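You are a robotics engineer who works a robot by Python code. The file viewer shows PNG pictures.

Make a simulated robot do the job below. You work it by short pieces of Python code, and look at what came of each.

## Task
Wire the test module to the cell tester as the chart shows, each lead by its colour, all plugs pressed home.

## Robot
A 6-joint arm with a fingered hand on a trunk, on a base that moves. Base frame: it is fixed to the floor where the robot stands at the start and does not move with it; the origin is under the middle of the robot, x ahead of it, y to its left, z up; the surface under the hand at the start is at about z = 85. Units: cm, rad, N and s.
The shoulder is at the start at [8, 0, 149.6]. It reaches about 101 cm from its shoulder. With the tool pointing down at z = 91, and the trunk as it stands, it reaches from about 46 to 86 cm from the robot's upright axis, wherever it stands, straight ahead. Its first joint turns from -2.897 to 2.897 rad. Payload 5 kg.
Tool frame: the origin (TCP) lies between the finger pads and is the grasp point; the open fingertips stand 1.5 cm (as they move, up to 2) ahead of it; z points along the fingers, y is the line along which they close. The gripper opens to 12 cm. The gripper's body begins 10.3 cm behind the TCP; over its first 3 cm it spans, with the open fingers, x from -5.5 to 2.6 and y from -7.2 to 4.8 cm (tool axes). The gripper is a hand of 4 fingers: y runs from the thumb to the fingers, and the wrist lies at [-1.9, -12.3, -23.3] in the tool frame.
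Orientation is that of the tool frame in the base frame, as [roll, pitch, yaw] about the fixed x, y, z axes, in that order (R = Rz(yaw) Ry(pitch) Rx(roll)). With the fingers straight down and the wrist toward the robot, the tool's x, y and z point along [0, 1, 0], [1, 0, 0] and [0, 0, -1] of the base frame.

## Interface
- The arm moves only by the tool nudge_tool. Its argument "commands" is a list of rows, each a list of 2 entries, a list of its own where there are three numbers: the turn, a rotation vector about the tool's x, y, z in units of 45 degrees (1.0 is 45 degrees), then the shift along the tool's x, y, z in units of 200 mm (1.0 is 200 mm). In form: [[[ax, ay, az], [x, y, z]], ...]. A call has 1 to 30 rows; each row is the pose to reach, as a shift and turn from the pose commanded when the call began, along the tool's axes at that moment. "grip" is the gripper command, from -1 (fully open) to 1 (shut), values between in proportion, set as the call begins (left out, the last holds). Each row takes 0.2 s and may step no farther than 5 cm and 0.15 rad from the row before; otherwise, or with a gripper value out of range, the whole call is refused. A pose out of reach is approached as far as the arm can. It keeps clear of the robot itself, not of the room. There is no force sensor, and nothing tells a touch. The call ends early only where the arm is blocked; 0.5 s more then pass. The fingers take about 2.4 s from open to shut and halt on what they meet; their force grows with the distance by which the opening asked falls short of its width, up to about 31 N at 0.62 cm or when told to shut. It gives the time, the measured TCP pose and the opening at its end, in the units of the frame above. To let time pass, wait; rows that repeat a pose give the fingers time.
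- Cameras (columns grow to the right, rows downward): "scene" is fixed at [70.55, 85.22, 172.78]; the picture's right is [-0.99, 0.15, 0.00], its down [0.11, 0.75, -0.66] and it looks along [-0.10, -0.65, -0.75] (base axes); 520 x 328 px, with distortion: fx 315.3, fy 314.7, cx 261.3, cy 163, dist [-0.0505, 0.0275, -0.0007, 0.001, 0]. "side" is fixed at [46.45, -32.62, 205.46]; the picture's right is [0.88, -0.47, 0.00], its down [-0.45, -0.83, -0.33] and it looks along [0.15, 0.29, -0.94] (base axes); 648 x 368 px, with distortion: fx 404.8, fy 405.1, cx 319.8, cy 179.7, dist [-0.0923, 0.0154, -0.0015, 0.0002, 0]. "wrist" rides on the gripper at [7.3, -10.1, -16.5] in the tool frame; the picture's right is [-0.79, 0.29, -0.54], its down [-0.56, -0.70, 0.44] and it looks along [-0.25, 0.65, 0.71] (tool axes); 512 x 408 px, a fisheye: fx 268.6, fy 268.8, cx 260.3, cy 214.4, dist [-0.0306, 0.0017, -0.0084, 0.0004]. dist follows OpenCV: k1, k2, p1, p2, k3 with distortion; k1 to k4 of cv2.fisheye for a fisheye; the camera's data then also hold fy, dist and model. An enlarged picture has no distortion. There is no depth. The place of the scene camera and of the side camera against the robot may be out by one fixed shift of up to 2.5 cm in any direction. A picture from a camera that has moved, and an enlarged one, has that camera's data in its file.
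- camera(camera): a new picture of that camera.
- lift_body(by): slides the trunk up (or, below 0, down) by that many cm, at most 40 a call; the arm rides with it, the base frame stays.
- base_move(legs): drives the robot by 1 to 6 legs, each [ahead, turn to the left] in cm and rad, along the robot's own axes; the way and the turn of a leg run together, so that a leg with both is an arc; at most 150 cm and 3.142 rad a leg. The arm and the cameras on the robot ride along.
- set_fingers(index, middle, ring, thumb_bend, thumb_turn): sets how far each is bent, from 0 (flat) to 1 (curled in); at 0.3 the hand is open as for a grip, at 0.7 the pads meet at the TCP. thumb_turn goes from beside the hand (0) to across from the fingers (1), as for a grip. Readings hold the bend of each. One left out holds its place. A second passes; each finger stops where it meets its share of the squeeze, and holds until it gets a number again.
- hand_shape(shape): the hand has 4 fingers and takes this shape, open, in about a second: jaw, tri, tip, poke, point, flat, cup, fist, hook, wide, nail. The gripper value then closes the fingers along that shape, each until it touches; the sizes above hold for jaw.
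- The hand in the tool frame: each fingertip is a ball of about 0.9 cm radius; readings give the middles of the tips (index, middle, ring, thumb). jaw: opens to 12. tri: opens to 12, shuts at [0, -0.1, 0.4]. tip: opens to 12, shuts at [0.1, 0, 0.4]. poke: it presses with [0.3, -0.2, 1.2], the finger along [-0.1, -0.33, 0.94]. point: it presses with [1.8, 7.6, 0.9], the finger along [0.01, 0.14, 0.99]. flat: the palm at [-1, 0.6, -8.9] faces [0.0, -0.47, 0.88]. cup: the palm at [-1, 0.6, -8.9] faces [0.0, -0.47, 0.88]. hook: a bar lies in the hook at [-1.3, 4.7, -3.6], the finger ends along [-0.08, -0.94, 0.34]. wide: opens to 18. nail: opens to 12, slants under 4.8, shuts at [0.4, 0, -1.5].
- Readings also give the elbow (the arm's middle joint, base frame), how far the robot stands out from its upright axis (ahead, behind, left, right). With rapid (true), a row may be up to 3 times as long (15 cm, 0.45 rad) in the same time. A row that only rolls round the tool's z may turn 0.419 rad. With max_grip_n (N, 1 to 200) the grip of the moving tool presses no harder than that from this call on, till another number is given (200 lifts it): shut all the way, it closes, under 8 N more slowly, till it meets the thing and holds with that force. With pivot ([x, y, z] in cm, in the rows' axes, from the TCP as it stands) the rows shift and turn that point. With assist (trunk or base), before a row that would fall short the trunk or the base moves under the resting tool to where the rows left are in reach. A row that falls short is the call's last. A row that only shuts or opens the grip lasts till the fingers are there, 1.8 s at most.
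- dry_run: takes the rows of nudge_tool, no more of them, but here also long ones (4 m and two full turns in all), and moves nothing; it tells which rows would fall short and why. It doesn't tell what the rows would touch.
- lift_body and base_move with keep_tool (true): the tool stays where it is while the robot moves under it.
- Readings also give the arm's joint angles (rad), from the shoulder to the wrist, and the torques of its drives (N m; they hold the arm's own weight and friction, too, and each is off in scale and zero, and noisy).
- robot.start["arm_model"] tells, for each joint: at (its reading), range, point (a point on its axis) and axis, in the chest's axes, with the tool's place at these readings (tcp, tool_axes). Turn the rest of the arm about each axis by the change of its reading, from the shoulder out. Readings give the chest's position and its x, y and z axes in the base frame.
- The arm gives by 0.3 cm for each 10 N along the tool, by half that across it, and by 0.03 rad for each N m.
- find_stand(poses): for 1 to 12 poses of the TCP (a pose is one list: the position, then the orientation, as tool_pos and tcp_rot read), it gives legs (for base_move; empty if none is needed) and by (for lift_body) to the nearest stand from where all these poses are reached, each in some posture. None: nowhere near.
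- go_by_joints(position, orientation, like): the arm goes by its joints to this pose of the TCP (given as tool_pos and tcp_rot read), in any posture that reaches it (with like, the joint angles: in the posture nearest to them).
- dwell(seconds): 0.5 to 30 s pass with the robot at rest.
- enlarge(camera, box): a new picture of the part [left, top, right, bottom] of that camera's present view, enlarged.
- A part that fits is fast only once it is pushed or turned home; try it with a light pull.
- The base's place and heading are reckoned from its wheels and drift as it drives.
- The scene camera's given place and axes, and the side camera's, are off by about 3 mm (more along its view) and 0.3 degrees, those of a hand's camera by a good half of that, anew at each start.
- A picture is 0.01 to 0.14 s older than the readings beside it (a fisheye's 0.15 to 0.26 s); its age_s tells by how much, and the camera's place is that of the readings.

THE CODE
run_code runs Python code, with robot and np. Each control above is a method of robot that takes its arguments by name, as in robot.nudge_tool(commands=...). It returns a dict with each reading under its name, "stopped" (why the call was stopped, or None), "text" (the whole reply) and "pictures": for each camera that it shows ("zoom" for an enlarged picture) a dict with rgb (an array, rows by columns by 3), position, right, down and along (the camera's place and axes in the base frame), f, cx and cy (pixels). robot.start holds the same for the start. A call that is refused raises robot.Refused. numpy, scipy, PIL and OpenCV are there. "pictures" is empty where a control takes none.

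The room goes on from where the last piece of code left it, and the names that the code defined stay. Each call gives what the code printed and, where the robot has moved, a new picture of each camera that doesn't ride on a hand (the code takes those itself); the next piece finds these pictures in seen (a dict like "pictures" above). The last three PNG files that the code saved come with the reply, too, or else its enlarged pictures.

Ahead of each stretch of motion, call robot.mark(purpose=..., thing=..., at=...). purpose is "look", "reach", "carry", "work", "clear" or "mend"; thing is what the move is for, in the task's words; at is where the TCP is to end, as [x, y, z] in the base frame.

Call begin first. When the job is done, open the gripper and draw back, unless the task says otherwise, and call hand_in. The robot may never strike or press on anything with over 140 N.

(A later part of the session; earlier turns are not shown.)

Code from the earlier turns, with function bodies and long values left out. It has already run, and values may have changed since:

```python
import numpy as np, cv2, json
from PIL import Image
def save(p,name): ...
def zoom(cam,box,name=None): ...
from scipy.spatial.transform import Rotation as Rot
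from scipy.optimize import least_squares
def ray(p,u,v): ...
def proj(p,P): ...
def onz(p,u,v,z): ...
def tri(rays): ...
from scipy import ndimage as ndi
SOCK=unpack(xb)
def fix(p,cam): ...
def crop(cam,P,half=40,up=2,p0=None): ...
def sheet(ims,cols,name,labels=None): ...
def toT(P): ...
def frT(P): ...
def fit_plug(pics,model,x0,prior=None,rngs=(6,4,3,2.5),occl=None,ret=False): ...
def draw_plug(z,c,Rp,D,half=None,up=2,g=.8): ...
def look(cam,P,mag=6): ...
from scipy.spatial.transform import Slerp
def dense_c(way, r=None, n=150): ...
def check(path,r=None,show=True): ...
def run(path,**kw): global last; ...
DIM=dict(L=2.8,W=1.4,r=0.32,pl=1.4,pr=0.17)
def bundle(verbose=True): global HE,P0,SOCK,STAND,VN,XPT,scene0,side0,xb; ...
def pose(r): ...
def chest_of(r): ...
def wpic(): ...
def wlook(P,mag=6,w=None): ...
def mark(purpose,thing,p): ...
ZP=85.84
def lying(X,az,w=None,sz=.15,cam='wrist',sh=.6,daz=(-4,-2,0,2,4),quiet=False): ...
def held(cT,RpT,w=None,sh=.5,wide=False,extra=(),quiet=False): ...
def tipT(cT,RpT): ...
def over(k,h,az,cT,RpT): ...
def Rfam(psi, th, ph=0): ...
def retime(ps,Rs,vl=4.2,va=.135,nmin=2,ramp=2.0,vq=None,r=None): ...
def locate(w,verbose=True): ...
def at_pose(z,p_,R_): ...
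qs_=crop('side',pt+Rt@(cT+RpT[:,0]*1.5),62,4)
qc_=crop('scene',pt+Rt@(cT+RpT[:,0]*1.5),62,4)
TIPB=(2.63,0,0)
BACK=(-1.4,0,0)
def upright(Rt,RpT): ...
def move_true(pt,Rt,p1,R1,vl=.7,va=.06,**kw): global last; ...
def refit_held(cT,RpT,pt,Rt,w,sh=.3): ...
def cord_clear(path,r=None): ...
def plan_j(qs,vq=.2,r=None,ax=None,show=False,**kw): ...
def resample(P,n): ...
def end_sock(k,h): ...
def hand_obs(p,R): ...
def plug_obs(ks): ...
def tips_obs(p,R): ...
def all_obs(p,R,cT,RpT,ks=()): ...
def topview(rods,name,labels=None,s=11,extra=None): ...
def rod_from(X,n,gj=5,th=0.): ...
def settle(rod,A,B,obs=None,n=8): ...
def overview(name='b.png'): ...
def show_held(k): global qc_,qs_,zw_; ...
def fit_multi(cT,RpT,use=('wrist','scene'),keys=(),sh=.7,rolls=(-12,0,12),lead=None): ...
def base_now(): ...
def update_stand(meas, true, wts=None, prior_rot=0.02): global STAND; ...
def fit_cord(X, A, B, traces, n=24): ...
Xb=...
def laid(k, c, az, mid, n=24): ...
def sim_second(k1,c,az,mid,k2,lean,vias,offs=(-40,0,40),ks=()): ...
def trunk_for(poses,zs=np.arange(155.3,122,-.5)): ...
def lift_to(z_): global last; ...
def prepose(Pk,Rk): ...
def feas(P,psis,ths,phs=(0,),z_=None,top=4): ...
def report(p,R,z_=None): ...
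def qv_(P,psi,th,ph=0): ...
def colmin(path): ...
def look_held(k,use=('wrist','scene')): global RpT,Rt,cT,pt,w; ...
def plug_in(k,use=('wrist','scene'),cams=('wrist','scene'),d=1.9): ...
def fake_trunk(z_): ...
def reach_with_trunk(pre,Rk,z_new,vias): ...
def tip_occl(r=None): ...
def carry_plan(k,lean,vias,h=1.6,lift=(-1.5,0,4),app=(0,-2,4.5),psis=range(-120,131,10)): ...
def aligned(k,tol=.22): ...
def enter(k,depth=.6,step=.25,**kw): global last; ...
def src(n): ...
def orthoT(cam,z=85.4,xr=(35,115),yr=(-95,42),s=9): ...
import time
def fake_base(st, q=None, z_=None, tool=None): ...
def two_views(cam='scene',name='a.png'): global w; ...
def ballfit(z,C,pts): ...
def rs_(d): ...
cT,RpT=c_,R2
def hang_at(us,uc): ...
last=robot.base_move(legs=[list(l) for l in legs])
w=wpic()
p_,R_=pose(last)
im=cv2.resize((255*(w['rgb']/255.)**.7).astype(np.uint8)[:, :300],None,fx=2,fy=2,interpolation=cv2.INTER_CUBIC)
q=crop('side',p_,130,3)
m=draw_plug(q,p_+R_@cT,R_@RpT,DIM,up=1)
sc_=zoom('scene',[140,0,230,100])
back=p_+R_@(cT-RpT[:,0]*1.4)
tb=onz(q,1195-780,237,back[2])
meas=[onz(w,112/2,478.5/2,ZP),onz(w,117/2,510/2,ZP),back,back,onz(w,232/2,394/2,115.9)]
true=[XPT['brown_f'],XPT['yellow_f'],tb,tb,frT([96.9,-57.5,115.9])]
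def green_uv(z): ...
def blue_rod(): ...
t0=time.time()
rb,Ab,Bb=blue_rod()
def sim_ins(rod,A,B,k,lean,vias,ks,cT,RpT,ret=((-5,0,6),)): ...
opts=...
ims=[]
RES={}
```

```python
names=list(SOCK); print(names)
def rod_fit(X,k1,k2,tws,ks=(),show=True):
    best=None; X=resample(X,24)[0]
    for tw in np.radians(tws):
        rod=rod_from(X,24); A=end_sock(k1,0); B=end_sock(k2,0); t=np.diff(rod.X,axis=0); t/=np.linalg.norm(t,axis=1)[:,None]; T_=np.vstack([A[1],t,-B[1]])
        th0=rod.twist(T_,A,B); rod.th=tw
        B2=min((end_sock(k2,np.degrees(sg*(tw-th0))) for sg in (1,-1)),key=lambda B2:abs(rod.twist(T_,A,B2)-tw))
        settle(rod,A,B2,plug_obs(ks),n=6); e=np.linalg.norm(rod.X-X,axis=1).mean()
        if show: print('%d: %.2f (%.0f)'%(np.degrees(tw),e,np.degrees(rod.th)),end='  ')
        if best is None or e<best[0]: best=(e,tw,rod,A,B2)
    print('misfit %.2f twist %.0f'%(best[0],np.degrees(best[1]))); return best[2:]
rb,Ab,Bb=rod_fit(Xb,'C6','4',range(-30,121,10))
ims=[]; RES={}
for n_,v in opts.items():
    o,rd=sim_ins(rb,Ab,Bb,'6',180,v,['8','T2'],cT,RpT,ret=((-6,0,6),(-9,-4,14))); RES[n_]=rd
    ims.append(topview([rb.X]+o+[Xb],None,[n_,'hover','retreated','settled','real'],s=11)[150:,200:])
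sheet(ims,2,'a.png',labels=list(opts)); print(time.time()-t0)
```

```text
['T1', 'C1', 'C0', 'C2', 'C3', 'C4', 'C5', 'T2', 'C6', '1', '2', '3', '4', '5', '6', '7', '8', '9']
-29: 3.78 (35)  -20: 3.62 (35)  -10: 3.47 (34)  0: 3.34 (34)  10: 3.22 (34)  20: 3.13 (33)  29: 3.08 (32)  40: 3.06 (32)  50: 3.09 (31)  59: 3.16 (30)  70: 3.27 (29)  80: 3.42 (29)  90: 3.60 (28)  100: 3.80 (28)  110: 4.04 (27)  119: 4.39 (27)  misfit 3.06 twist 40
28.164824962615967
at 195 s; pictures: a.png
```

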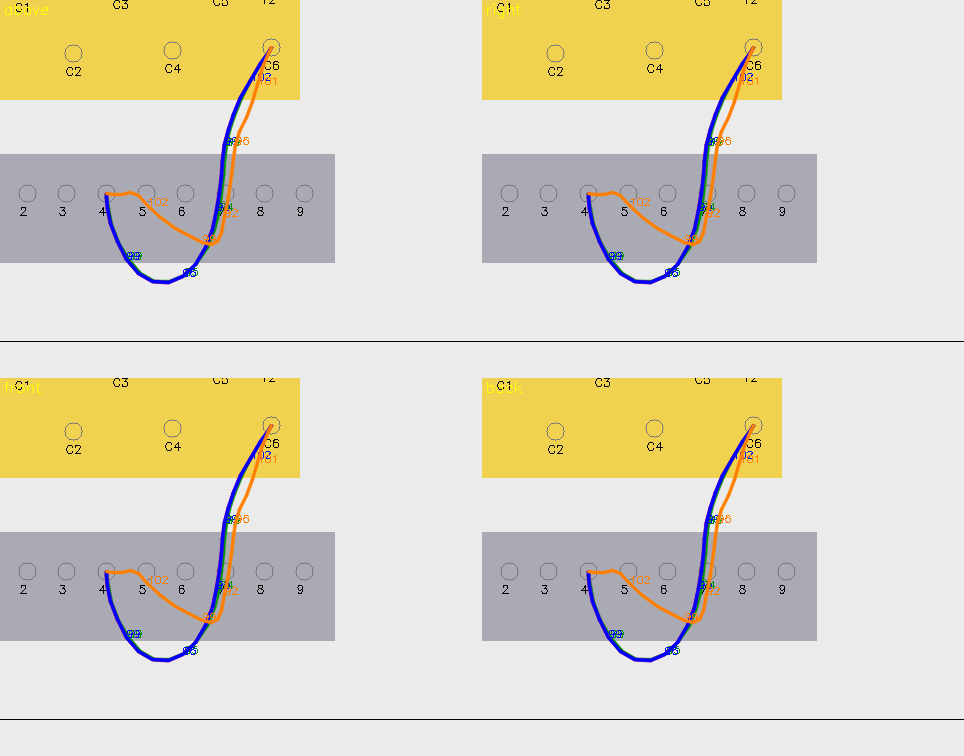

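```python
o=[]
for i in range(28):
    z=fix(zoom('scene',[140,10,230,100]),'scene'); o.append(green_uv(z))
o=np.array(o); print(o.min(0),o.max(0)); p_,R_=pose(last)
print('rest',toT(onz(z,*((o.min(0)+o.max(0))/2),p_[2]-38.3)).round(1))
ch,hd=chest_of(last)
qs=[qv_([68.5,-53.5,138],28,-48,-15),qv_([70,-54,127],52,-46,-8),qv_([65,-56,119],62,-45,-4),qv_([56,-54,110],72,-44,0)]
print(np.array(qs).round(2))
path=plan_j(qs,show=True,ax=RpT[:,0],vq=.14,vl=2.6,ramp=5); print(colmin(path))
```

```text
[218.909 127.169] [303.355 178.231]
rest [ 66.  -54.7 111.7]
[[-0.09  0.63  0.    1.98  0.65 -1.58 -1.3 ]
 [-0.03  0.6   0.    1.66  0.89 -1.58 -1.72]
 [ 0.07  0.53  0.    1.56  0.96 -1.65 -1.99]
 [ 0.18  0.36  0.    1.6   0.99 -1.76 -2.25]]
rows 24 joint margin 0.24 at 23 max dq 0.10 {'table': 24.3, 'mod': 18.9, 'tes': 19.7, 'chart': 27.2, 'arm': 30.5} q end [ 0.18  0.36  0.    1.6   0.99 -1.76 -2.25]
   [ 66.  -52.5 149.7] [ 0.19 -0.01 -0.98] z [ 0.41 -0.67 -0.61]
   [ 67.  -52.9 146.2] [ 0.17  0.01 -0.99] z [ 0.47 -0.63 -0.62]
   [ 68.3 -53.5 139.2] [ 0.12  0.04 -0.99] z [ 0.55 -0.53 -0.64]
   [ 69.8 -53.5 132. ] [ 0.04  0.05 -1.  ] z [ 0.61 -0.4  -0.68]
   [ 69.3 -54.5 125.2] [ 0.    0.02 -1.  ] z [ 0.65 -0.31 -0.69]
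   [ 65.3 -56.  119.3] [-0.03  0.   -1.  ] z [ 0.65 -0.27 -0.71]
   [ 60.3 -55.7 114.1] [-0.05 -0.03 -1.  ] z [ 0.66 -0.24 -0.71]
   [ 56.7 -54.3 110.6] [-0.06 -0.04 -1.  ] z [ 0.66 -0.22 -0.72]
   [ 56. -54. 110.] [-0.06 -0.05 -1.  ] z [ 0.66 -0.21 -0.72]
12.9
at 200 s; pictures: 1005_zoom.png, 1006_zoom.png, 1007_zoom.png
```

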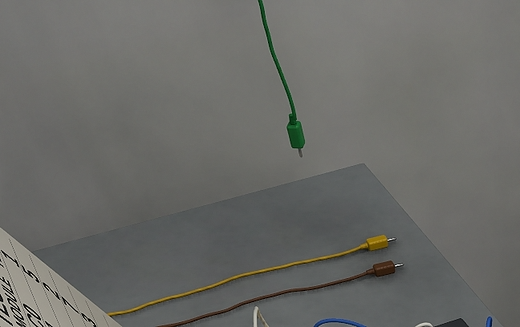

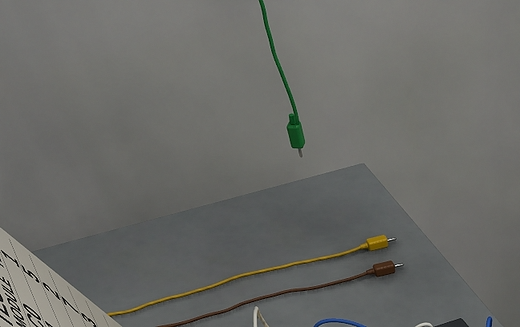

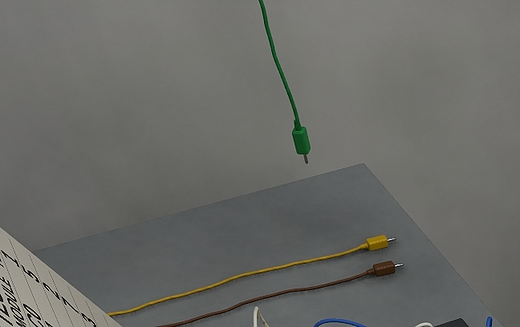

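```python
qs=[qv_([70,-55.5,138],26,-48,-15),qv_([73,-58.5,127.5],45,-46,-8),qv_([71.5,-58.5,123],50,-46,-6)]
path=plan_j(qs,show=True,ax=RpT[:,0],vq=.14,vl=2.6,ramp=4); print(colmin(path))
mark('carry','green lead, laying its free plug on the table',path[-1][0]); run(path)
def right_area(name='a.png'):
    a=zoom('side',[370,160,540,300]); b=zoom('scene',[140,40,260,130])
    sheet([cv2.copyMakeBorder((255*(z['rgb']/255.)**.75).astype(np.uint8),0,max(0,372-z['rgb'].shape[0]),0,max(0,520-z['rgb'].shape[1]),0)[:372,:520] for z in (a,b)],2,name); return fix(a,'side'),fix(b,'scene')
RS,RC_=right_area()
```

```text
rows 16 joint margin 0.27 at 0 max dq 0.10 {'table': 37.4, 'mod': 31.4, 'tes': 36.5, 'chart': 24.1, 'arm': 31.2} q end [-0.01  0.63  0.    1.49  0.85 -1.47 -1.82]
   [ 66.1 -52.5 149.7] [ 0.19 -0.01 -0.98] z [ 0.41 -0.67 -0.61]
   [ 67.6 -53.5 145.4] [ 0.16  0.01 -0.99] z [ 0.47 -0.63 -0.62]
   [ 69.8 -55.3 138.5] [ 0.12  0.03 -0.99] z [ 0.54 -0.54 -0.64]
   [ 72.3 -57.3 131.9] [ 0.05  0.05 -1.  ] z [ 0.57 -0.45 -0.68]
   [ 72.5 -58.6 125.6] [ 0.01  0.02 -1.  ] z [ 0.61 -0.39 -0.69]
   [ 71.5 -58.5 123. ] [-0.    0.01 -1.  ] z [ 0.62 -0.38 -0.69]
   [ 71.5 -58.5 123. ] [-0.    0.01 -1.  ] z [ 0.62 -0.38 -0.69]
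16.0
t 203.3 T [ 71.59 -58.6  123.19] gap 0.83 tips [0.25, 1.09, 0.5] [0.07, -1.67, 0.31] q [-0.014, 0.63, 0.0, 1.496, 0.846, -1.47, -1.813] stopped None
  err [ 0.09 -0.08  0.19] [ 0.005  0.002 -0.005]
at 203 s; pictures: scene, side, a.png
```

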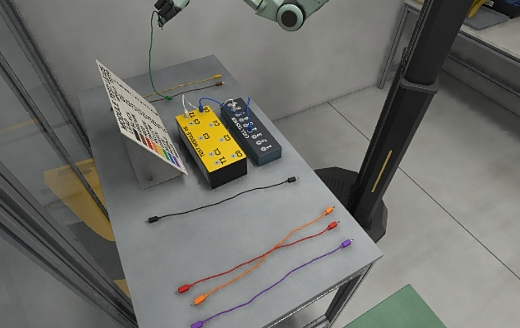

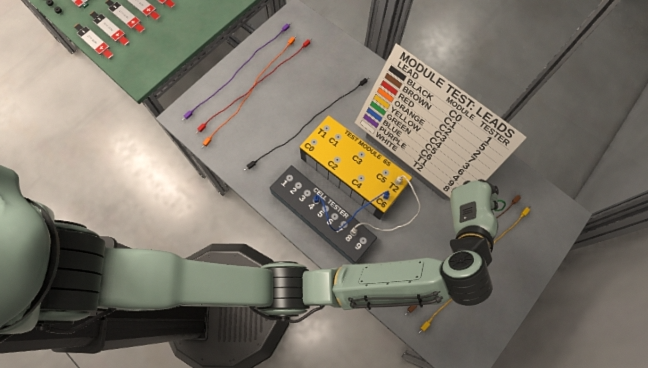

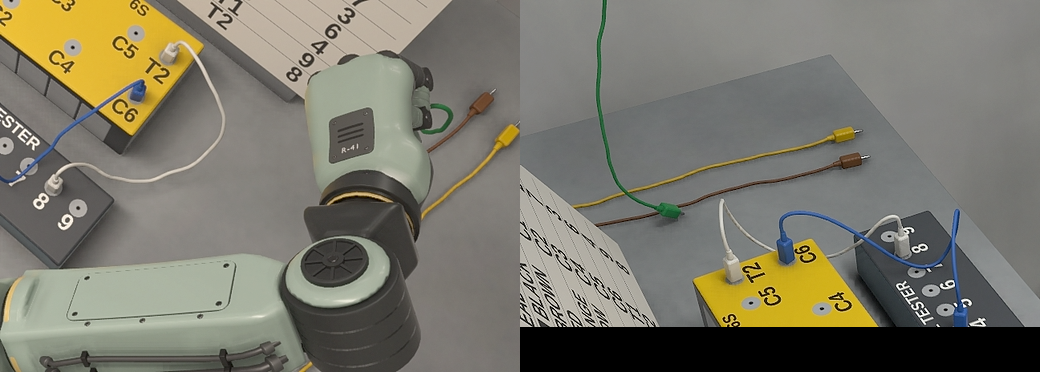

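```python
P=onz(RC_,670-520,211,86.3); print(toT(P)); w=wpic()
zc=crop('scene',P,64,4); sheet([(255*(z['rgb']/255.)**.7).astype(np.uint8)[:512,:512] for z in (zc,wlook(P,2.5,w))],2,'a.png'); print(proj(w,P))
```

```text
[ 74.598 -64.977  86.3  ]
[[ 43.365 272.865]]
at 204 s; pictures: a.png
```

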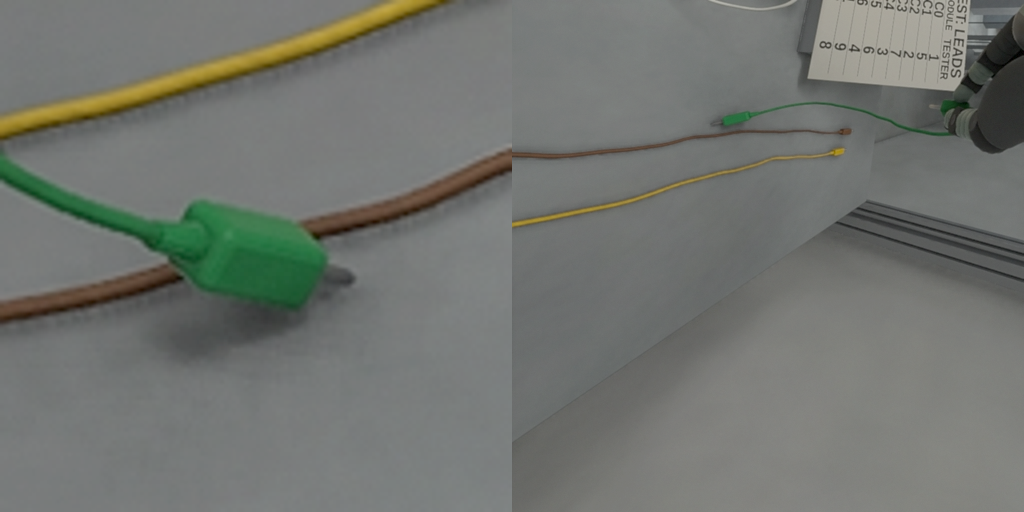

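```python
def zv(path,n=3,r=None):
    # two half steps, half a swing apart: leaves a hanging lead at rest
    p0=pose(r or last); P=[p0]*n+list(path)+[path[-1]]*n; o=[]
    for a,b in zip(P[:-n],P[n:]): o.append(((a[0]+b[0])/2,Slerp([0,1],Rot.from_matrix([a[1],b[1]]))(.5).as_matrix()))
    return o
p_,R_=pose(last)
path=zv(retime(*dense_c([(frT([70.2,-61.5,126.5]),R_),(frT([70.3,-60.5,128.6]),R_),(frT([72,-55.5,129]),R_)]),vl=1.6,ramp=2)); check(path)
mark('mend','green lead, free plug further from the brown cord',path[-1][0]); run(path)
def swing(box=[140,55,200,115],n=24):
    o=[]
    for i in range(n):
        z=fix(zoom('scene',box),'scene'); a=z['rgb'].astype(int); m=(a[...,1]-a[...,0]>25)&(a[...,1]-a[...,2]>15); m=ndi.binary_opening(m,np.ones((9,9))); y,x=np.nonzero(m); o.append((x.mean(),y.mean()))
    o=np.array(o); print(o.min(0),o.max(0)); return z,(o.min(0)+o.max(0))/2
z,u=swing(); w=wpic(); zz=wlook(frT([74,-58,89]),2.5,w)
sheet([cv2.copyMakeBorder((255*(z_['rgb']/255.)**.7).astype(np.uint8),0,512,0,512,0)[:512,:512] for z_ in (z,zz)],2,'a.png')
```

```text
rows 13 joint margin 0.45 at 8 max dq 0.03 {'table': 37.7, 'mod': 31.8, 'tes': 36.8, 'chart': 24.2, 'arm': 31.4} q end [-0.06  0.67  0.    1.63  0.81 -1.56 -1.67]
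t 206.8 T [ 71.95 -55.42 129.  ] gap 0.83 tips [0.25, 1.09, 0.5] [0.07, -1.67, 0.31] q [-0.058, 0.661, 0.0, 1.63, 0.815, -1.56, -1.672] stopped None
  err [-0.05  0.08 -0.  ] [-0.005  0.002  0.007]
[273.798 217.519] [276.645 233.555]
at 208 s; pictures: scene, side, a.png
```

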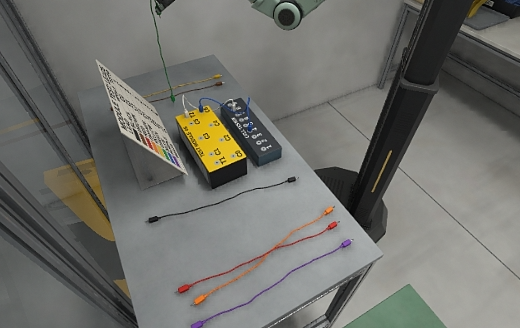

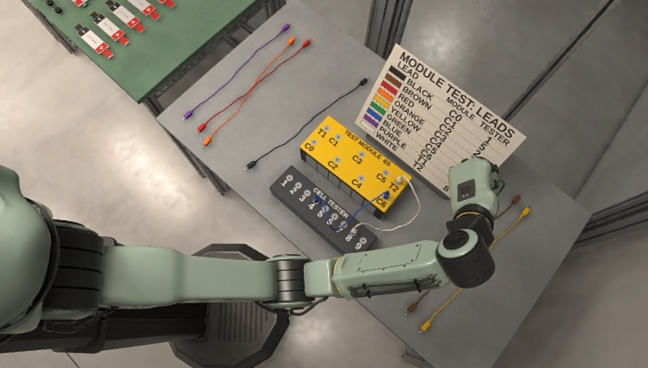

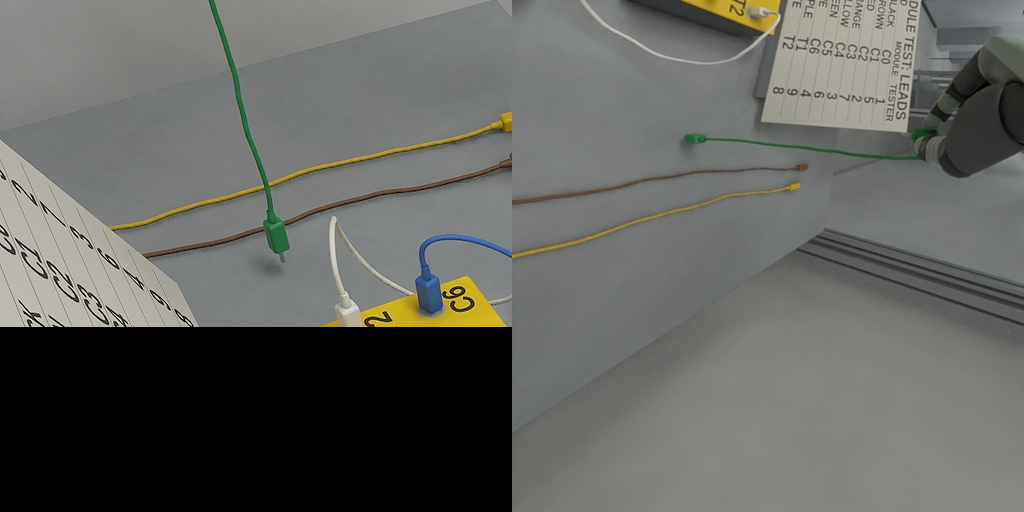

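```python
X,e=tri([ray(z,*u),ray(zz,694-512,138)]); print(toT(X),e,toT(X-pose(last)[0]))
X2,e=tri([ray(z,283,262),ray(zz,684-512,141)]); print('tip',toT(X2),e)
```

```text
[ 73.504 -60.504  89.694] [np.float64(0.14228507363388818), np.float64(0.14228507363387738)] [  1.555  -5.086 -39.306]
tip [ 73.846 -61.256  85.821] [np.float64(0.26481113241433263), np.float64(0.26481113241432896)]
at 208 s; pictures: none, as the robot has not moved
```

```python
way=[(frT(P),Rfam(a,b,c)) for P,a,b,c in (((69.5,-54.2,127.7),51,-46,-6),((65,-53.8,126.2),53,-46,-6),((60,-54.2,124.2),56,-46,-6),((55,-54.8,120.5),60,-45,-6),((52.3,-54,114.5),66,-44,-4),((52,-50.5,110.5),72,-44,-2))]
path=zv(retime(*dense_c(way),vl=2.4,ramp=3,vq=.14)); check(path); cord_clear(path); print(colmin(path))
mark('carry','green lead, laying its free plug on the table',path[-1][0]); run(path); RS,RC_=right_area()
```

```text
rows 20 joint margin 0.16 at 15 max dq 0.06 {'table': 24.9, 'mod': 19.7, 'tes': 19.3, 'chart': 26.6, 'arm': 31.4} q end [ 0.23  0.26  0.    1.75  1.04 -1.85 -2.22]
11.6
t 212.6 T [ 52.11 -50.46 110.28] gap 0.83 tips [0.25, 1.09, 0.5] [0.07, -1.67, 0.31] q [0.227, 0.253, 0.0, 1.749, 1.038, -1.838, -2.225] stopped None
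  err [ 0.11  0.04 -0.22] [-0.001 -0.007 -0.001]
at 213 s; pictures: scene, side, a.png
```

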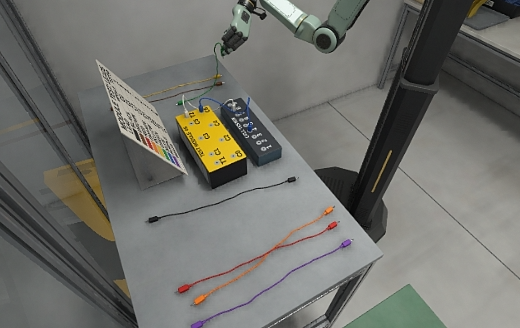

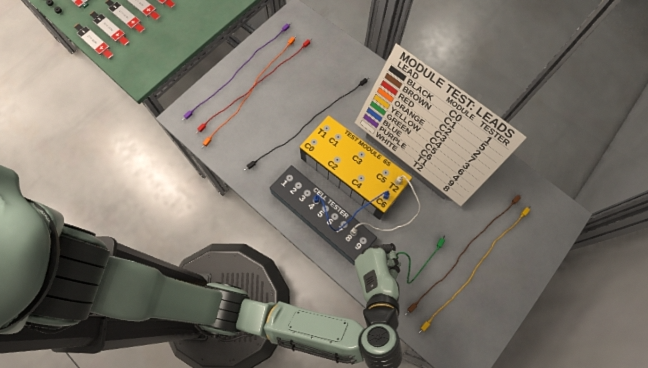

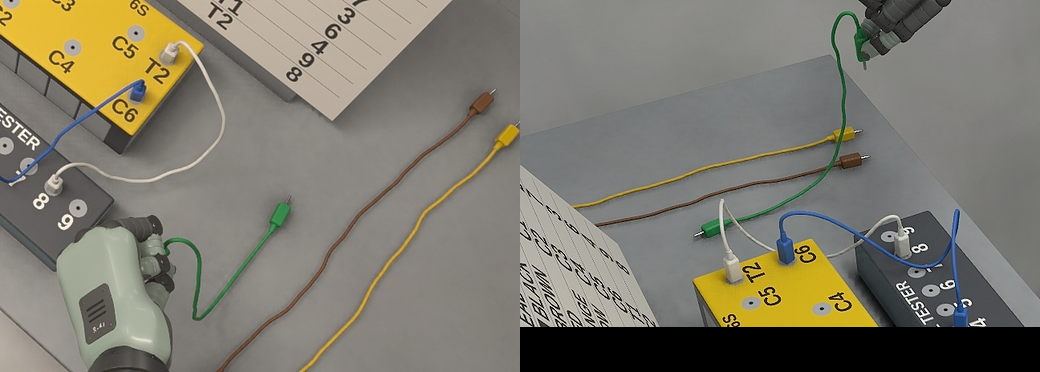

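```python
w=wpic(); cT,RpT,_=held(cT,RpT,w)
Cg2,Ag2,_=lying(onz(RS,281,214,ZP),10,cam='side',daz=range(-8,9,4),sz=.05)
pe,Re=over('6',1.6,180,cT,RpT)
way=[(frT([53,-42,108]),Rfam(78,-44,-1)),(pe+frT([1.2,-3,8.5]),Re),(pe+frT([.7,-.3,4]),Re),(pe,Re)]
path=retime(*dense_c(way),vl=2.6,ramp=3,vq=.14); check(path); cord_clear(path); print(colmin(path),report(*over('6',-1.4,180,cT,RpT)))
mark('carry','green plug to tester socket 6',pe); run(path)
look_held('6'); overview()
```

```text
held c [-0.01 -0.26  1.23] pitch 42.1 yaw -4.4 roll -0.8 rms 0.32 score 0.94
lying T [ 70.83 -59.76  85.83] az 9.1 rms 0.56 score 0.80
rows 14 joint margin 0.17 at 0 max dq 0.05 {'table': 10.6, 'mod': 9.2, 'tes': 4.7, 'chart': 29.2, 'arm': 19.5} q end [-0.04 -0.01  0.    1.62  1.06 -1.64 -2.58]
  cord blue [17, 16, 15, 12, 10, 8, 6, 5, 3, 0, 0, 0, -1, 0]
8.1 q [-0.04 -0.    0.    1.52  1.06 -1.6  -2.66] m 0.34 col 8.2 {'table': 7.6, 'mod': 9.0, 'tes': 1.7, 'chart': 28.6, 'arm': 16.8}{'blue': -0.6, 'white': 4.0}
t 215.8 T [ 53.92 -30.84  96.13] gap 0.65 tips [0.25, 1.09, 0.5] [-0.1, -1.46, 0.43] q [-0.042, -0.016, 0.0, 1.618, 1.065, -1.641, -2.576] stopped None
  err [ 0.05  0.03 -0.09] [ 0.005  0.006 -0.002]
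locate dT [-0.48  0.2   0.29] [-0.001 -0.004  0.007] {'C2': 0.004, 'C4': 0.002, '1': 0.003, '2': 0.007, '3': 0.001, '5': 0.005, '6': 0.002, '7': 0.009, '9': 0.009}
refit c [-0.09 -0.25  1.19] moved [-0.08  0.01 -0.04] pitch 43.6 yaw -7.1 rms 0.53 score 0.72
multi c [-0.06 -0.29  1.09] pitch 41.6 yaw -8.4 roll -6.3 rms 0.62 key err []
tip - socket (T) [-0.53  0.01  1.94] axis [-0.009 -0.065 -0.998]
model: wrist tip [164. 230.] side back [753. 211.] scene tip ball [1260.  316.]
at 216 s; pictures: scene, side, a.png, b.png
```

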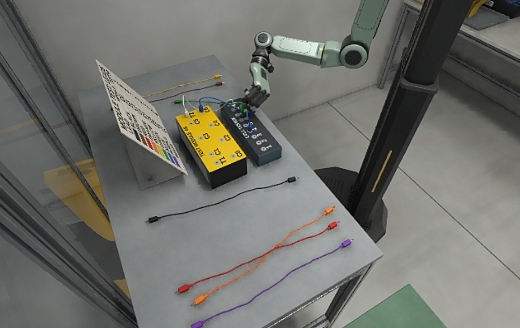

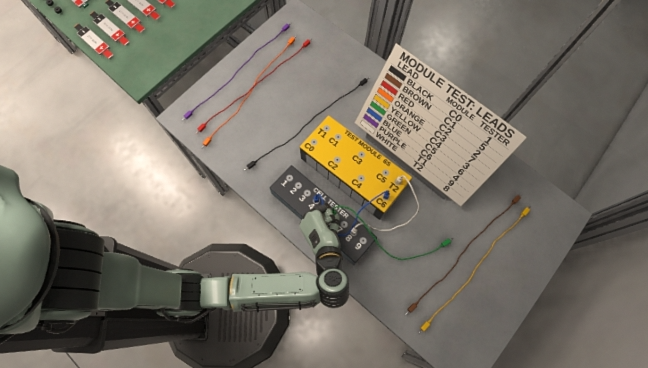

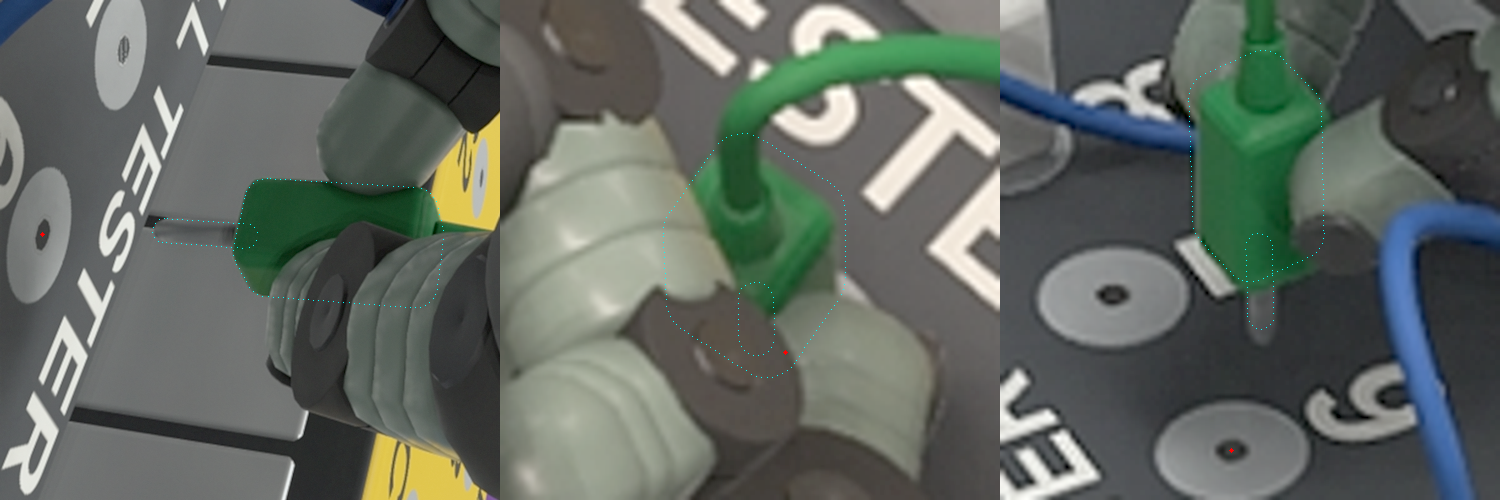

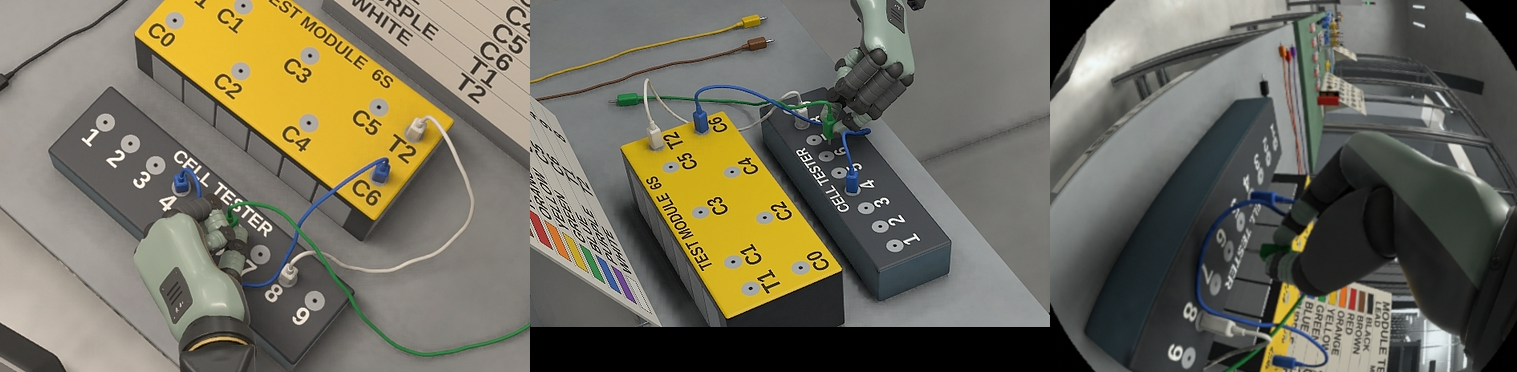

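```python
print(TIPB,BACK)
cT,RpT=fit_multi(cT,RpT,('wrist','scene'),keys=[(qc_,(261,332),TIPB,.008)]); show_held('6')
print(((np.array(last['fingertips'])[[0,3]]-cT)@RpT).round(2))
```

```text
(2.63, 0, 0) (-1.4, 0, 0)
multi c [ 0.13 -0.31  1.18] pitch 43.9 yaw -7.1 roll -16.4 rms 0.58 key err [0.013]
tip - socket (T) [-0.47  0.07  1.74] axis [ 0.031 -0.041 -0.999]
model: wrist tip [168. 233.] side back [753. 218.] scene tip ball [1260.  316.]
[[-0.55 -1.46  0.17]
 [-0.54  1.06  0.72]]
at 216 s; pictures: a.png
```

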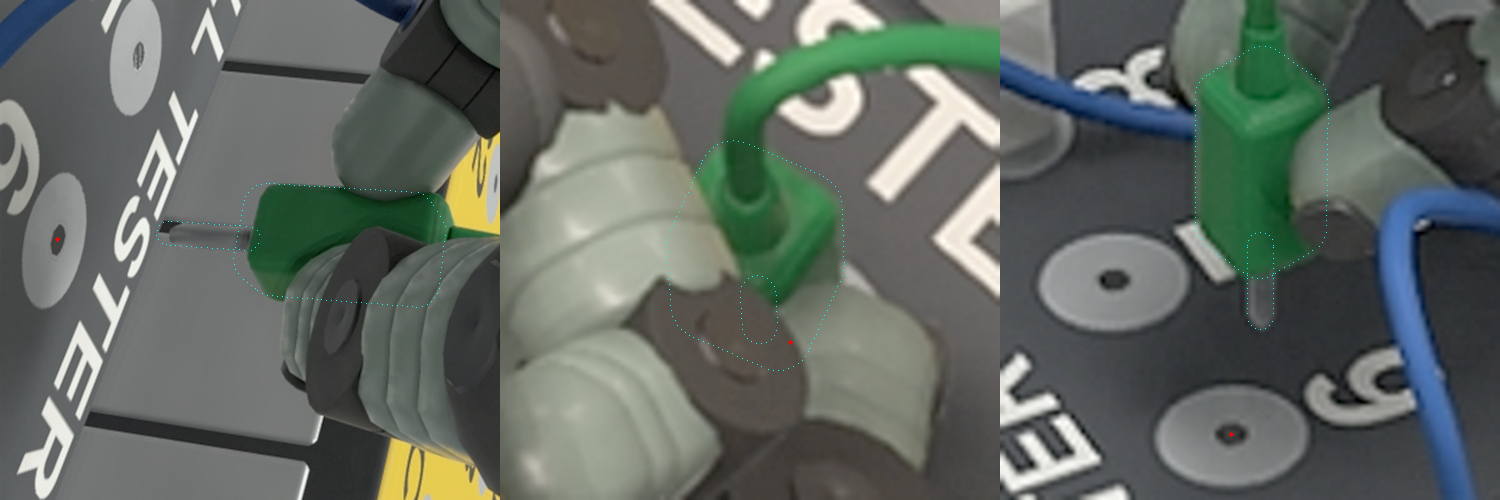

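```python
w=wpic(); pt,Rt,S=locate(w); p_,R_=pose(last)
tip=pt+Rt@tipT(cT,RpT)
zw_=at_pose(wlook(p_+R_@tipT(cT,RpT),6,w),pt,Rt); qc_=crop('scene',tip+[0,0,-.5],32,8)
def up2(z,P,half,k):
    u=proj(z,P)[0]; l,t=int(u[0])-half,int(u[1])-half; q=dict(z); q['rgb']=np.array(Image.fromarray(z['rgb']).crop((l,t,l+2*half,t+2*half)).resize((2*half*k,2*half*k),Image.BICUBIC))
    q['f']=z['f']*k; q.pop('fy',None); q['cx']=(z['cx']-l+.5)*k-.5; q['cy']=(z['cy']-t+.5)*k-.5; return q
qw_=up2(zw_,tip+[0,0,-.3],128,2); ims=[]
for q in (qw_,qc_):
    m=(255*(q['rgb']/255.)**.6).astype(np.uint8); u=proj(q,SOCK['6'])[0]; cv2.circle(m,(int(round(u[0])),int(round(u[1]))),2,(255,0,0),-1); ims.append(m)
sheet(ims,2,'a.png')
```

```text
locate dT [-0.48  0.2   0.29] [-0.001 -0.004  0.007] {'C2': 0.004, 'C4': 0.002, '1': 0.003, '2': 0.007, '3': 0.001, '5': 0.005, '6': 0.002, '7': 0.009, '9': 0.009}
at 216 s; pictures: a.png
```

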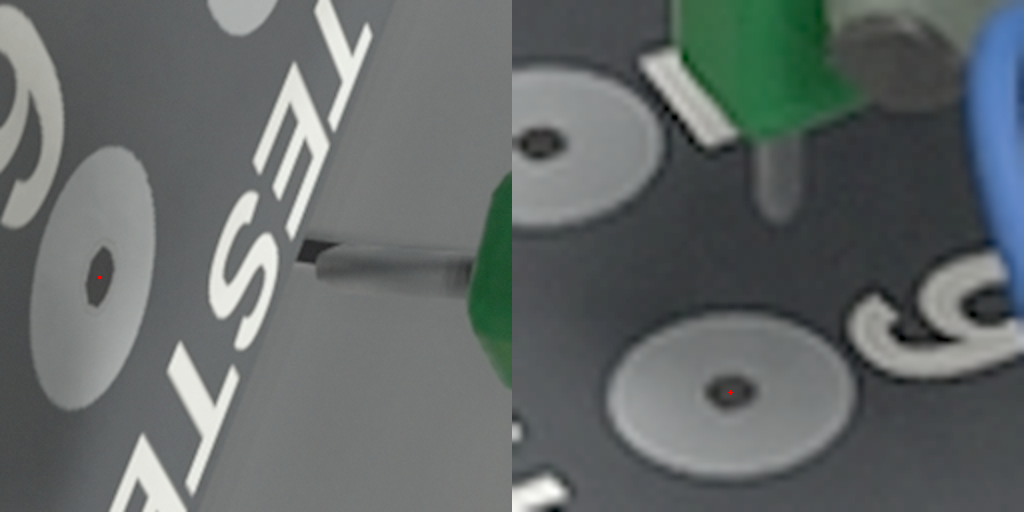

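```python
X,e=tri([ray(qw_,339,266),ray(qc_,777.5-512,203)]); print(toT(X-SOCK['6']).round(2),e, toT(ray(qw_,339,266)[1]),toT(ray(qc_,265,203)[1]))
for nm,(q,u) in {'w':(qw_,(339,266)),'c':(qc_,(265.5,203))}.items():
    print(nm,[toT(onz(q,*u,SOCK['6'][2]+h)-SOCK['6']).round(2) for h in (1.9,2.0,2.1,2.2)])
cT=np.array([-.06,-.29,1.09]); cT,RpT,_=refit_held(cT,RpT,pt,Rt,w,sh=.4)
cT,RpT=fit_multi(cT,RpT,('wrist','scene'),keys=[(qc_,(265.5,203),TIPB,.01),(qw_,(339,266),TIPB,.01)]); show_held('6')
```

```text
[-0.4   0.17  2.03] [np.float64(0.04763358629946185), np.float64(0.047633586299460295)] [ 0.807  0.464 -0.366] [-0.316 -0.695 -0.645]
w [array([-0.03,  0.34,  1.9 ]), array([-0.25,  0.21,  2.  ]), array([-0.47,  0.09,  2.1 ]), array([-0.69, -0.04,  2.2 ])]
c [array([-0.48,  0.08,  1.9 ]), array([-0.43,  0.19,  2.  ]), array([-0.38,  0.3 ,  2.1 ]), array([-0.33,  0.41,  2.2 ])]
refit c [-0.05 -0.27  1.08] moved [ 0.01  0.02 -0.01] pitch 44.0 yaw -7.4 rms 0.54 score 0.71
multi c [-0.03 -0.34  1.14] pitch 44.0 yaw -4.4 roll 4.6 rms 0.99 key err [0.061, 0.035]
tip - socket (T) [-0.39  0.16  1.88] axis [ 0.032  0.006 -0.999]
model: wrist tip [168. 226.] side back [757. 220.] scene tip ball [1256.  313.]
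at 216 s; pictures: a.png
```

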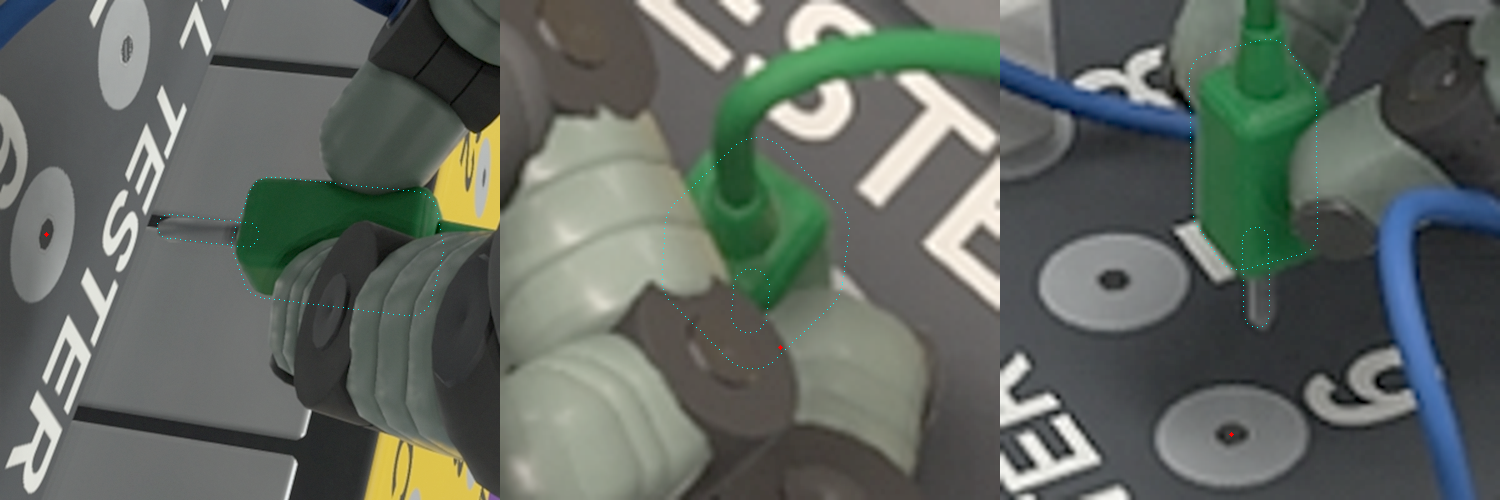

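```python
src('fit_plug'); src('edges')
p_,R_=pose(last); c0=pt+Rt@cT; Rp0=Rt@RpT
zs={'wrist':at_pose(wlook(p_+R_@(cT+RpT[:,0]*.6),6,w),pt,Rt),'scene':look('scene',c0),'side':look('side',c0)}
occl=[((C-p_)@R_@Rt.T+pt,r_) for C,r_ in tip_occl()]
def model(x): return x[:3],Rp0@Rot.from_rotvec(x[3:6]).as_matrix(),dict(L=x[6],W=x[7],r=.32,pl=x[8],pr=.17)
for L0,W0 in ((2.8,1.4),(2.7,1.35),(2.6,1.3)):
  for ro in (-.25,0):
    x0=np.r_[X-Rp0[:,0]*(L0/2+1.23),ro,0,0,L0,W0,1.4]
    x,rms=fit_plug([zs['wrist'],zs['scene'],zs['side']],model,x0,prior=lambda x:np.r_[(x[:3]-c0)/.5,x[3:6]/.2,(x[6:]-[2.7,1.35,1.4])/.3],rngs=(4,3,3,2.5,2),occl=occl)
    print(L0,ro,toT(x[:3]-SOCK['6']).round(2),x[3:].round(3),round(rms,2))
sheet([cv2.resize(draw_plug(z,*model(x),half=h_,up=u_x,g=.65),(480,480)) for z,h_,u_x in ((zs['wrist'],160,1.5),(zs['scene'],48,5),(zs['side'],48,5))],3,'a.png')
```

```text
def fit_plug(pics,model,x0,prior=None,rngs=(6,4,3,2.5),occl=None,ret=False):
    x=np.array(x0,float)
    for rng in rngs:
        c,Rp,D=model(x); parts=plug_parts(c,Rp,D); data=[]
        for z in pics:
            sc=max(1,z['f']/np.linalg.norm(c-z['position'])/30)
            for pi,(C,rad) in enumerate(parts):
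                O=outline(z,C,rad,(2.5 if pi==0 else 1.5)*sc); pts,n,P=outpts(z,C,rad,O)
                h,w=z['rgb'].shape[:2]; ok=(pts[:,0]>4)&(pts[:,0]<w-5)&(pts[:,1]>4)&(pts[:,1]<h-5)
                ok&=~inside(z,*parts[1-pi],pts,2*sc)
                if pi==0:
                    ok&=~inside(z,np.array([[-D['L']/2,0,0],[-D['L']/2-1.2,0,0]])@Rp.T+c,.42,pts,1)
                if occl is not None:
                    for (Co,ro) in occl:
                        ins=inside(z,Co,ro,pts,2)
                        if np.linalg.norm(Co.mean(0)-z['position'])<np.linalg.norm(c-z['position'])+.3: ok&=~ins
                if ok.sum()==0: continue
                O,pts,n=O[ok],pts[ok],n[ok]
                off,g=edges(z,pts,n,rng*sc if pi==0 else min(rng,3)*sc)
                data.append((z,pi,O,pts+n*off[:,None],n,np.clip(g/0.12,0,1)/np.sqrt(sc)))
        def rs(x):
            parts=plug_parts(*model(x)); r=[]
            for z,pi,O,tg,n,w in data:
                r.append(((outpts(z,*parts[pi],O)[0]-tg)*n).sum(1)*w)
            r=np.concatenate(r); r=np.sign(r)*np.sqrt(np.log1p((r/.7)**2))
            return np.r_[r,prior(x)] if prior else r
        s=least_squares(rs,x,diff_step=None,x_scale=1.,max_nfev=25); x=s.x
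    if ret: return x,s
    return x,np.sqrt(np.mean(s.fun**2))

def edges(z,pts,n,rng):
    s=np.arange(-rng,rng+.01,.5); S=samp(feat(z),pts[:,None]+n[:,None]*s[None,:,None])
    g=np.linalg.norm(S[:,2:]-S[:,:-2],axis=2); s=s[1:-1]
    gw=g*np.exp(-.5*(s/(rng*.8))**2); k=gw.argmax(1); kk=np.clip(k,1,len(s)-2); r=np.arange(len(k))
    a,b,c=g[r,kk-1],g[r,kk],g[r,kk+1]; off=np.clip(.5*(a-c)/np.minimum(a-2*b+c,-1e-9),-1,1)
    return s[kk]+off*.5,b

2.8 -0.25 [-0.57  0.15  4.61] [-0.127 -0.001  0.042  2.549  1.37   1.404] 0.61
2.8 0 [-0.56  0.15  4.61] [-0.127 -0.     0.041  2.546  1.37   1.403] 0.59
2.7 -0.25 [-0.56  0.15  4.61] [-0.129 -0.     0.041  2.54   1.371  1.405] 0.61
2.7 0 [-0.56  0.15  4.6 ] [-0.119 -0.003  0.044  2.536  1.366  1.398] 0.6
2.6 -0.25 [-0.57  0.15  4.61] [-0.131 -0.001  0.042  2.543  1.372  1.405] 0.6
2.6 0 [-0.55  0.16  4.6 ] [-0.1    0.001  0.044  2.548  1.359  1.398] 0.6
at 216 s; pictures: a.png
```

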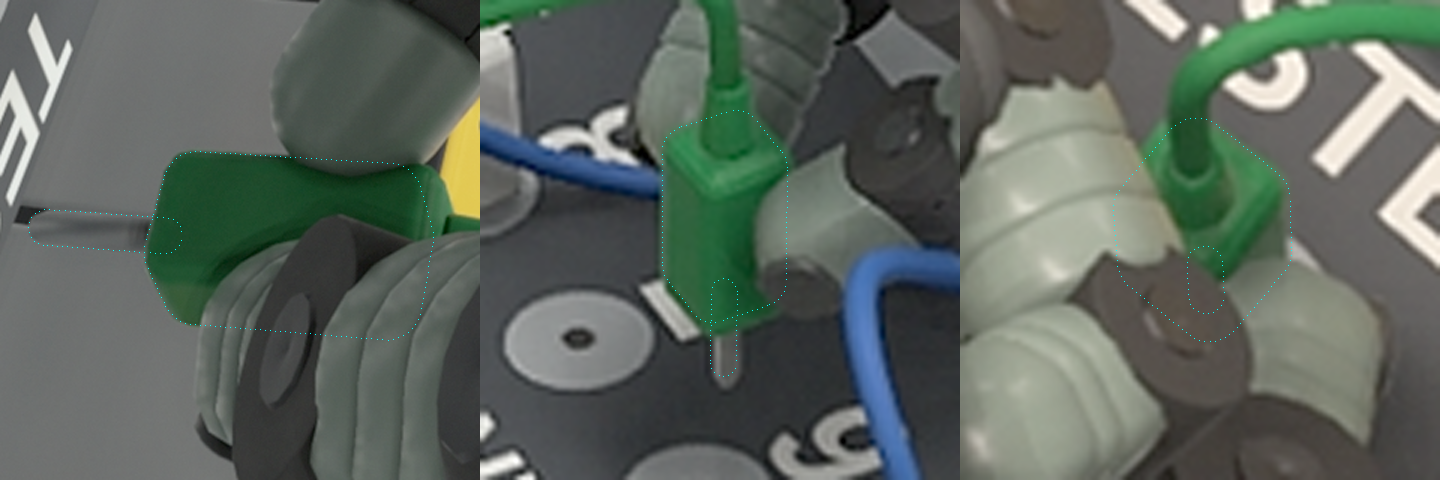

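```python
def keyfit(cT,RpT,keys,sig=.15):
    c0=pt+Rt@cT; Rp0=Rt@RpT; K=[(ray(q,*uv),np.array(P,float)) for q,uv,P in keys]
    def rs(x):
        Rp=Rp0@Rot.from_rotvec(x[3:]).as_matrix(); return np.concatenate([np.cross(x[:3]+Rp@P-o,d)/.04 for (o,d),P in K]+[(x[:3]-c0)/1.,x[3:]/[.01,sig,sig]])
    s=least_squares(rs,np.r_[c0,0,0,0]); x=s.x; print('key res',(np.linalg.norm(s.fun[:3*len(K)].reshape(-1,3),axis=1)*.04).round(2))
    return Rt.T@(x[:3]-pt),Rt.T@Rp0@Rot.from_rotvec(x[3:]).as_matrix()
cT,RpT=keyfit(cT,RpT,[(qw_,(339,266),TIPB),(qw_,(490,279),(1.4,0,0)),(qc_,(259,316),TIPB),(qc_,(262,90),BACK),(qs_,(243,226),BACK)])
RpT=RpT@Rot.from_euler('x',-.2).as_matrix()
show_held('6'); Image.open('a.png').save('c.png'); print(cT)
```

```text
key res [0.07 0.07 0.06 0.16 0.1 ]
tip - socket (T) [-0.36  0.14  1.81] axis [ 0.053 -0.035 -0.998]
model: wrist tip [167. 233.] side back [751. 221.] scene tip ball [1259.  318.]
[ 0.045 -0.25   1.175]
at 216 s; pictures: a.png, c.png
```

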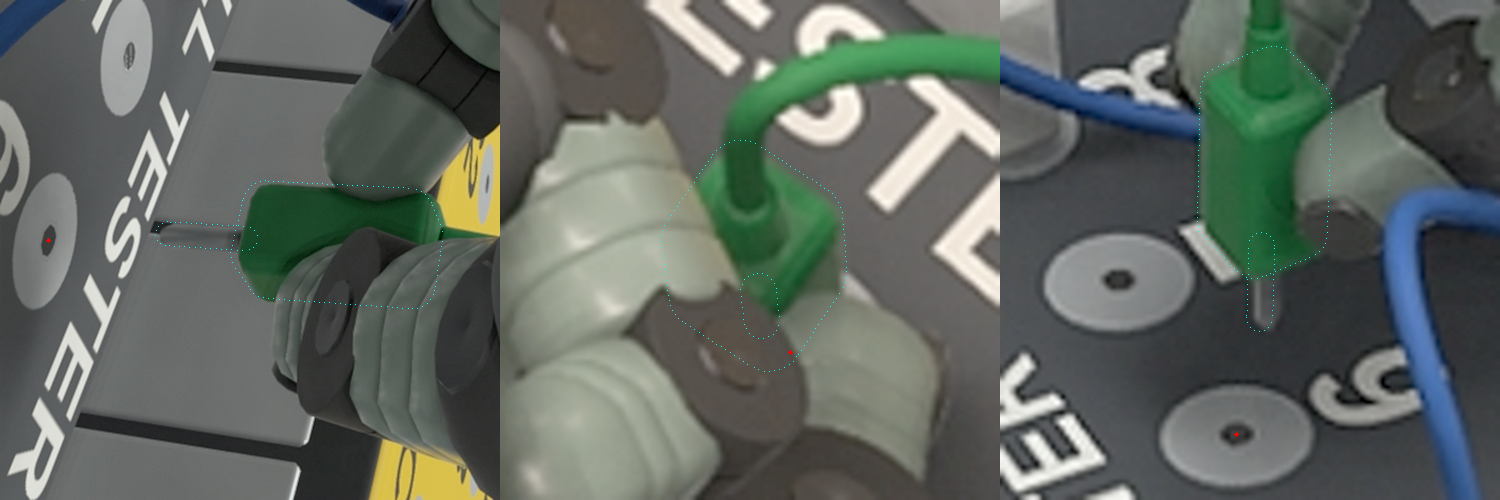

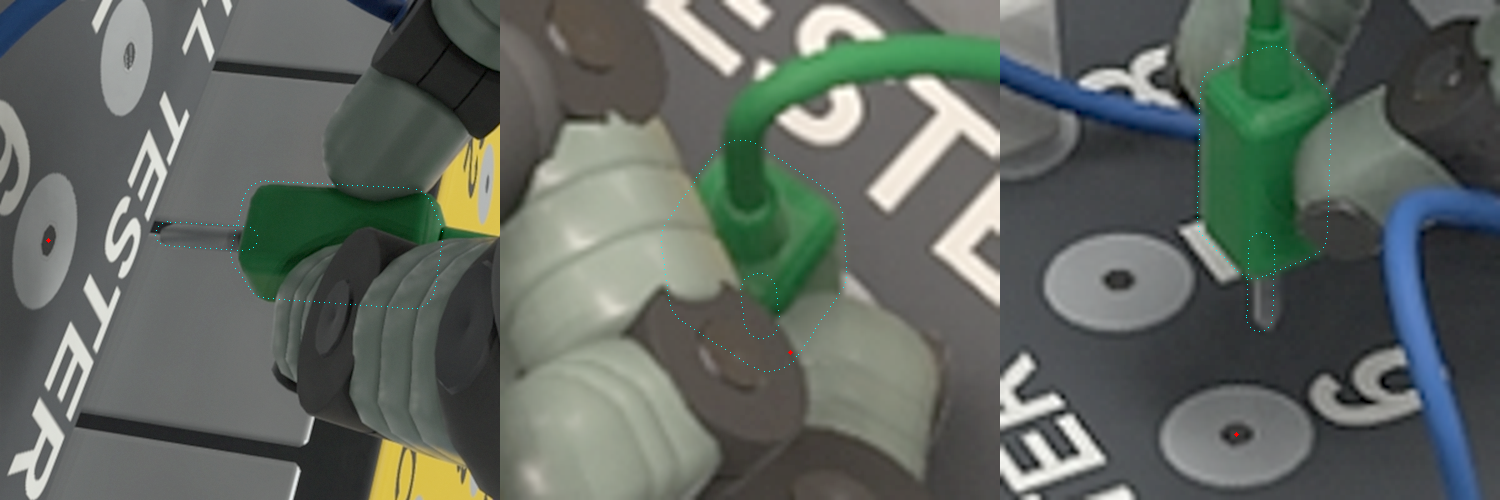

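```python
def closeup(k,name='a.png',cam='scene'):
    global qw_,qc2
    p_,R_=pose(last); P=SOCK[k]+[0,0,.6]
    qw_=up2(at_pose(wlook(p_+R_@Rt.T@(P-pt),6,w),pt,Rt),P,128,2); qc2=crop(cam,P,32,8); ims=[]; tip=pt+Rt@tipT(cT,RpT)
    for q in (qw_,qc2):
        m=(255*(q['rgb']/255.)**.6).astype(np.uint8)
        for Q,c in ((SOCK[k],(255,0,0)),(tip,(0,255,255))): u=proj(q,Q)[0]; cv2.circle(m,(int(round(u[0])),int(round(u[1]))),2,c,-1)
        ims.append(m)
    sheet(ims,2,name); print('tip - socket',toT(tip-SOCK[k]).round(2),'axis',toT(Rt@RpT[:,0]).round(3))
R1=upright(Rt,RpT); p1=SOCK['6']+[0,0,.3]-R1@tipT(cT,RpT); move_true(pt,Rt,p1,R1)
w=wpic(); pt,Rt,S=locate(w); show_held('6'); closeup('6','b.png')
```

```text
t 217.1 T [ 54.37 -31.17  94.86] gap 0.65 tips [0.25, 1.09, 0.5] [-0.1, -1.46, 0.43] q [-0.052, 0.028, 0.0, 1.543, 1.051, -1.646, -2.546] stopped None
  tq [-0.22, 11.66, -0.57, 8.92, 1.92, -0.07, 0.14]
locate dT [-0.36  0.25  0.01] [-0.003 -0.001  0.005] {'1': 0.006, '2': 0.008, '3': 0.003, '5': 0.007, '6': 0.019, '7': 0.009, '9': 0.006}
tip - socket (T) [ 0.01 -0.03  0.2 ] axis [-0.003 -0.007 -1.   ]
model: wrist tip [167. 233.] side back [760. 217.] scene tip ball [1258.  313.]
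tip - socket [ 0.01 -0.03  0.2 ] axis [-0.003 -0.007 -1.   ]
at 217 s; pictures: scene, side, a.png, b.png
```

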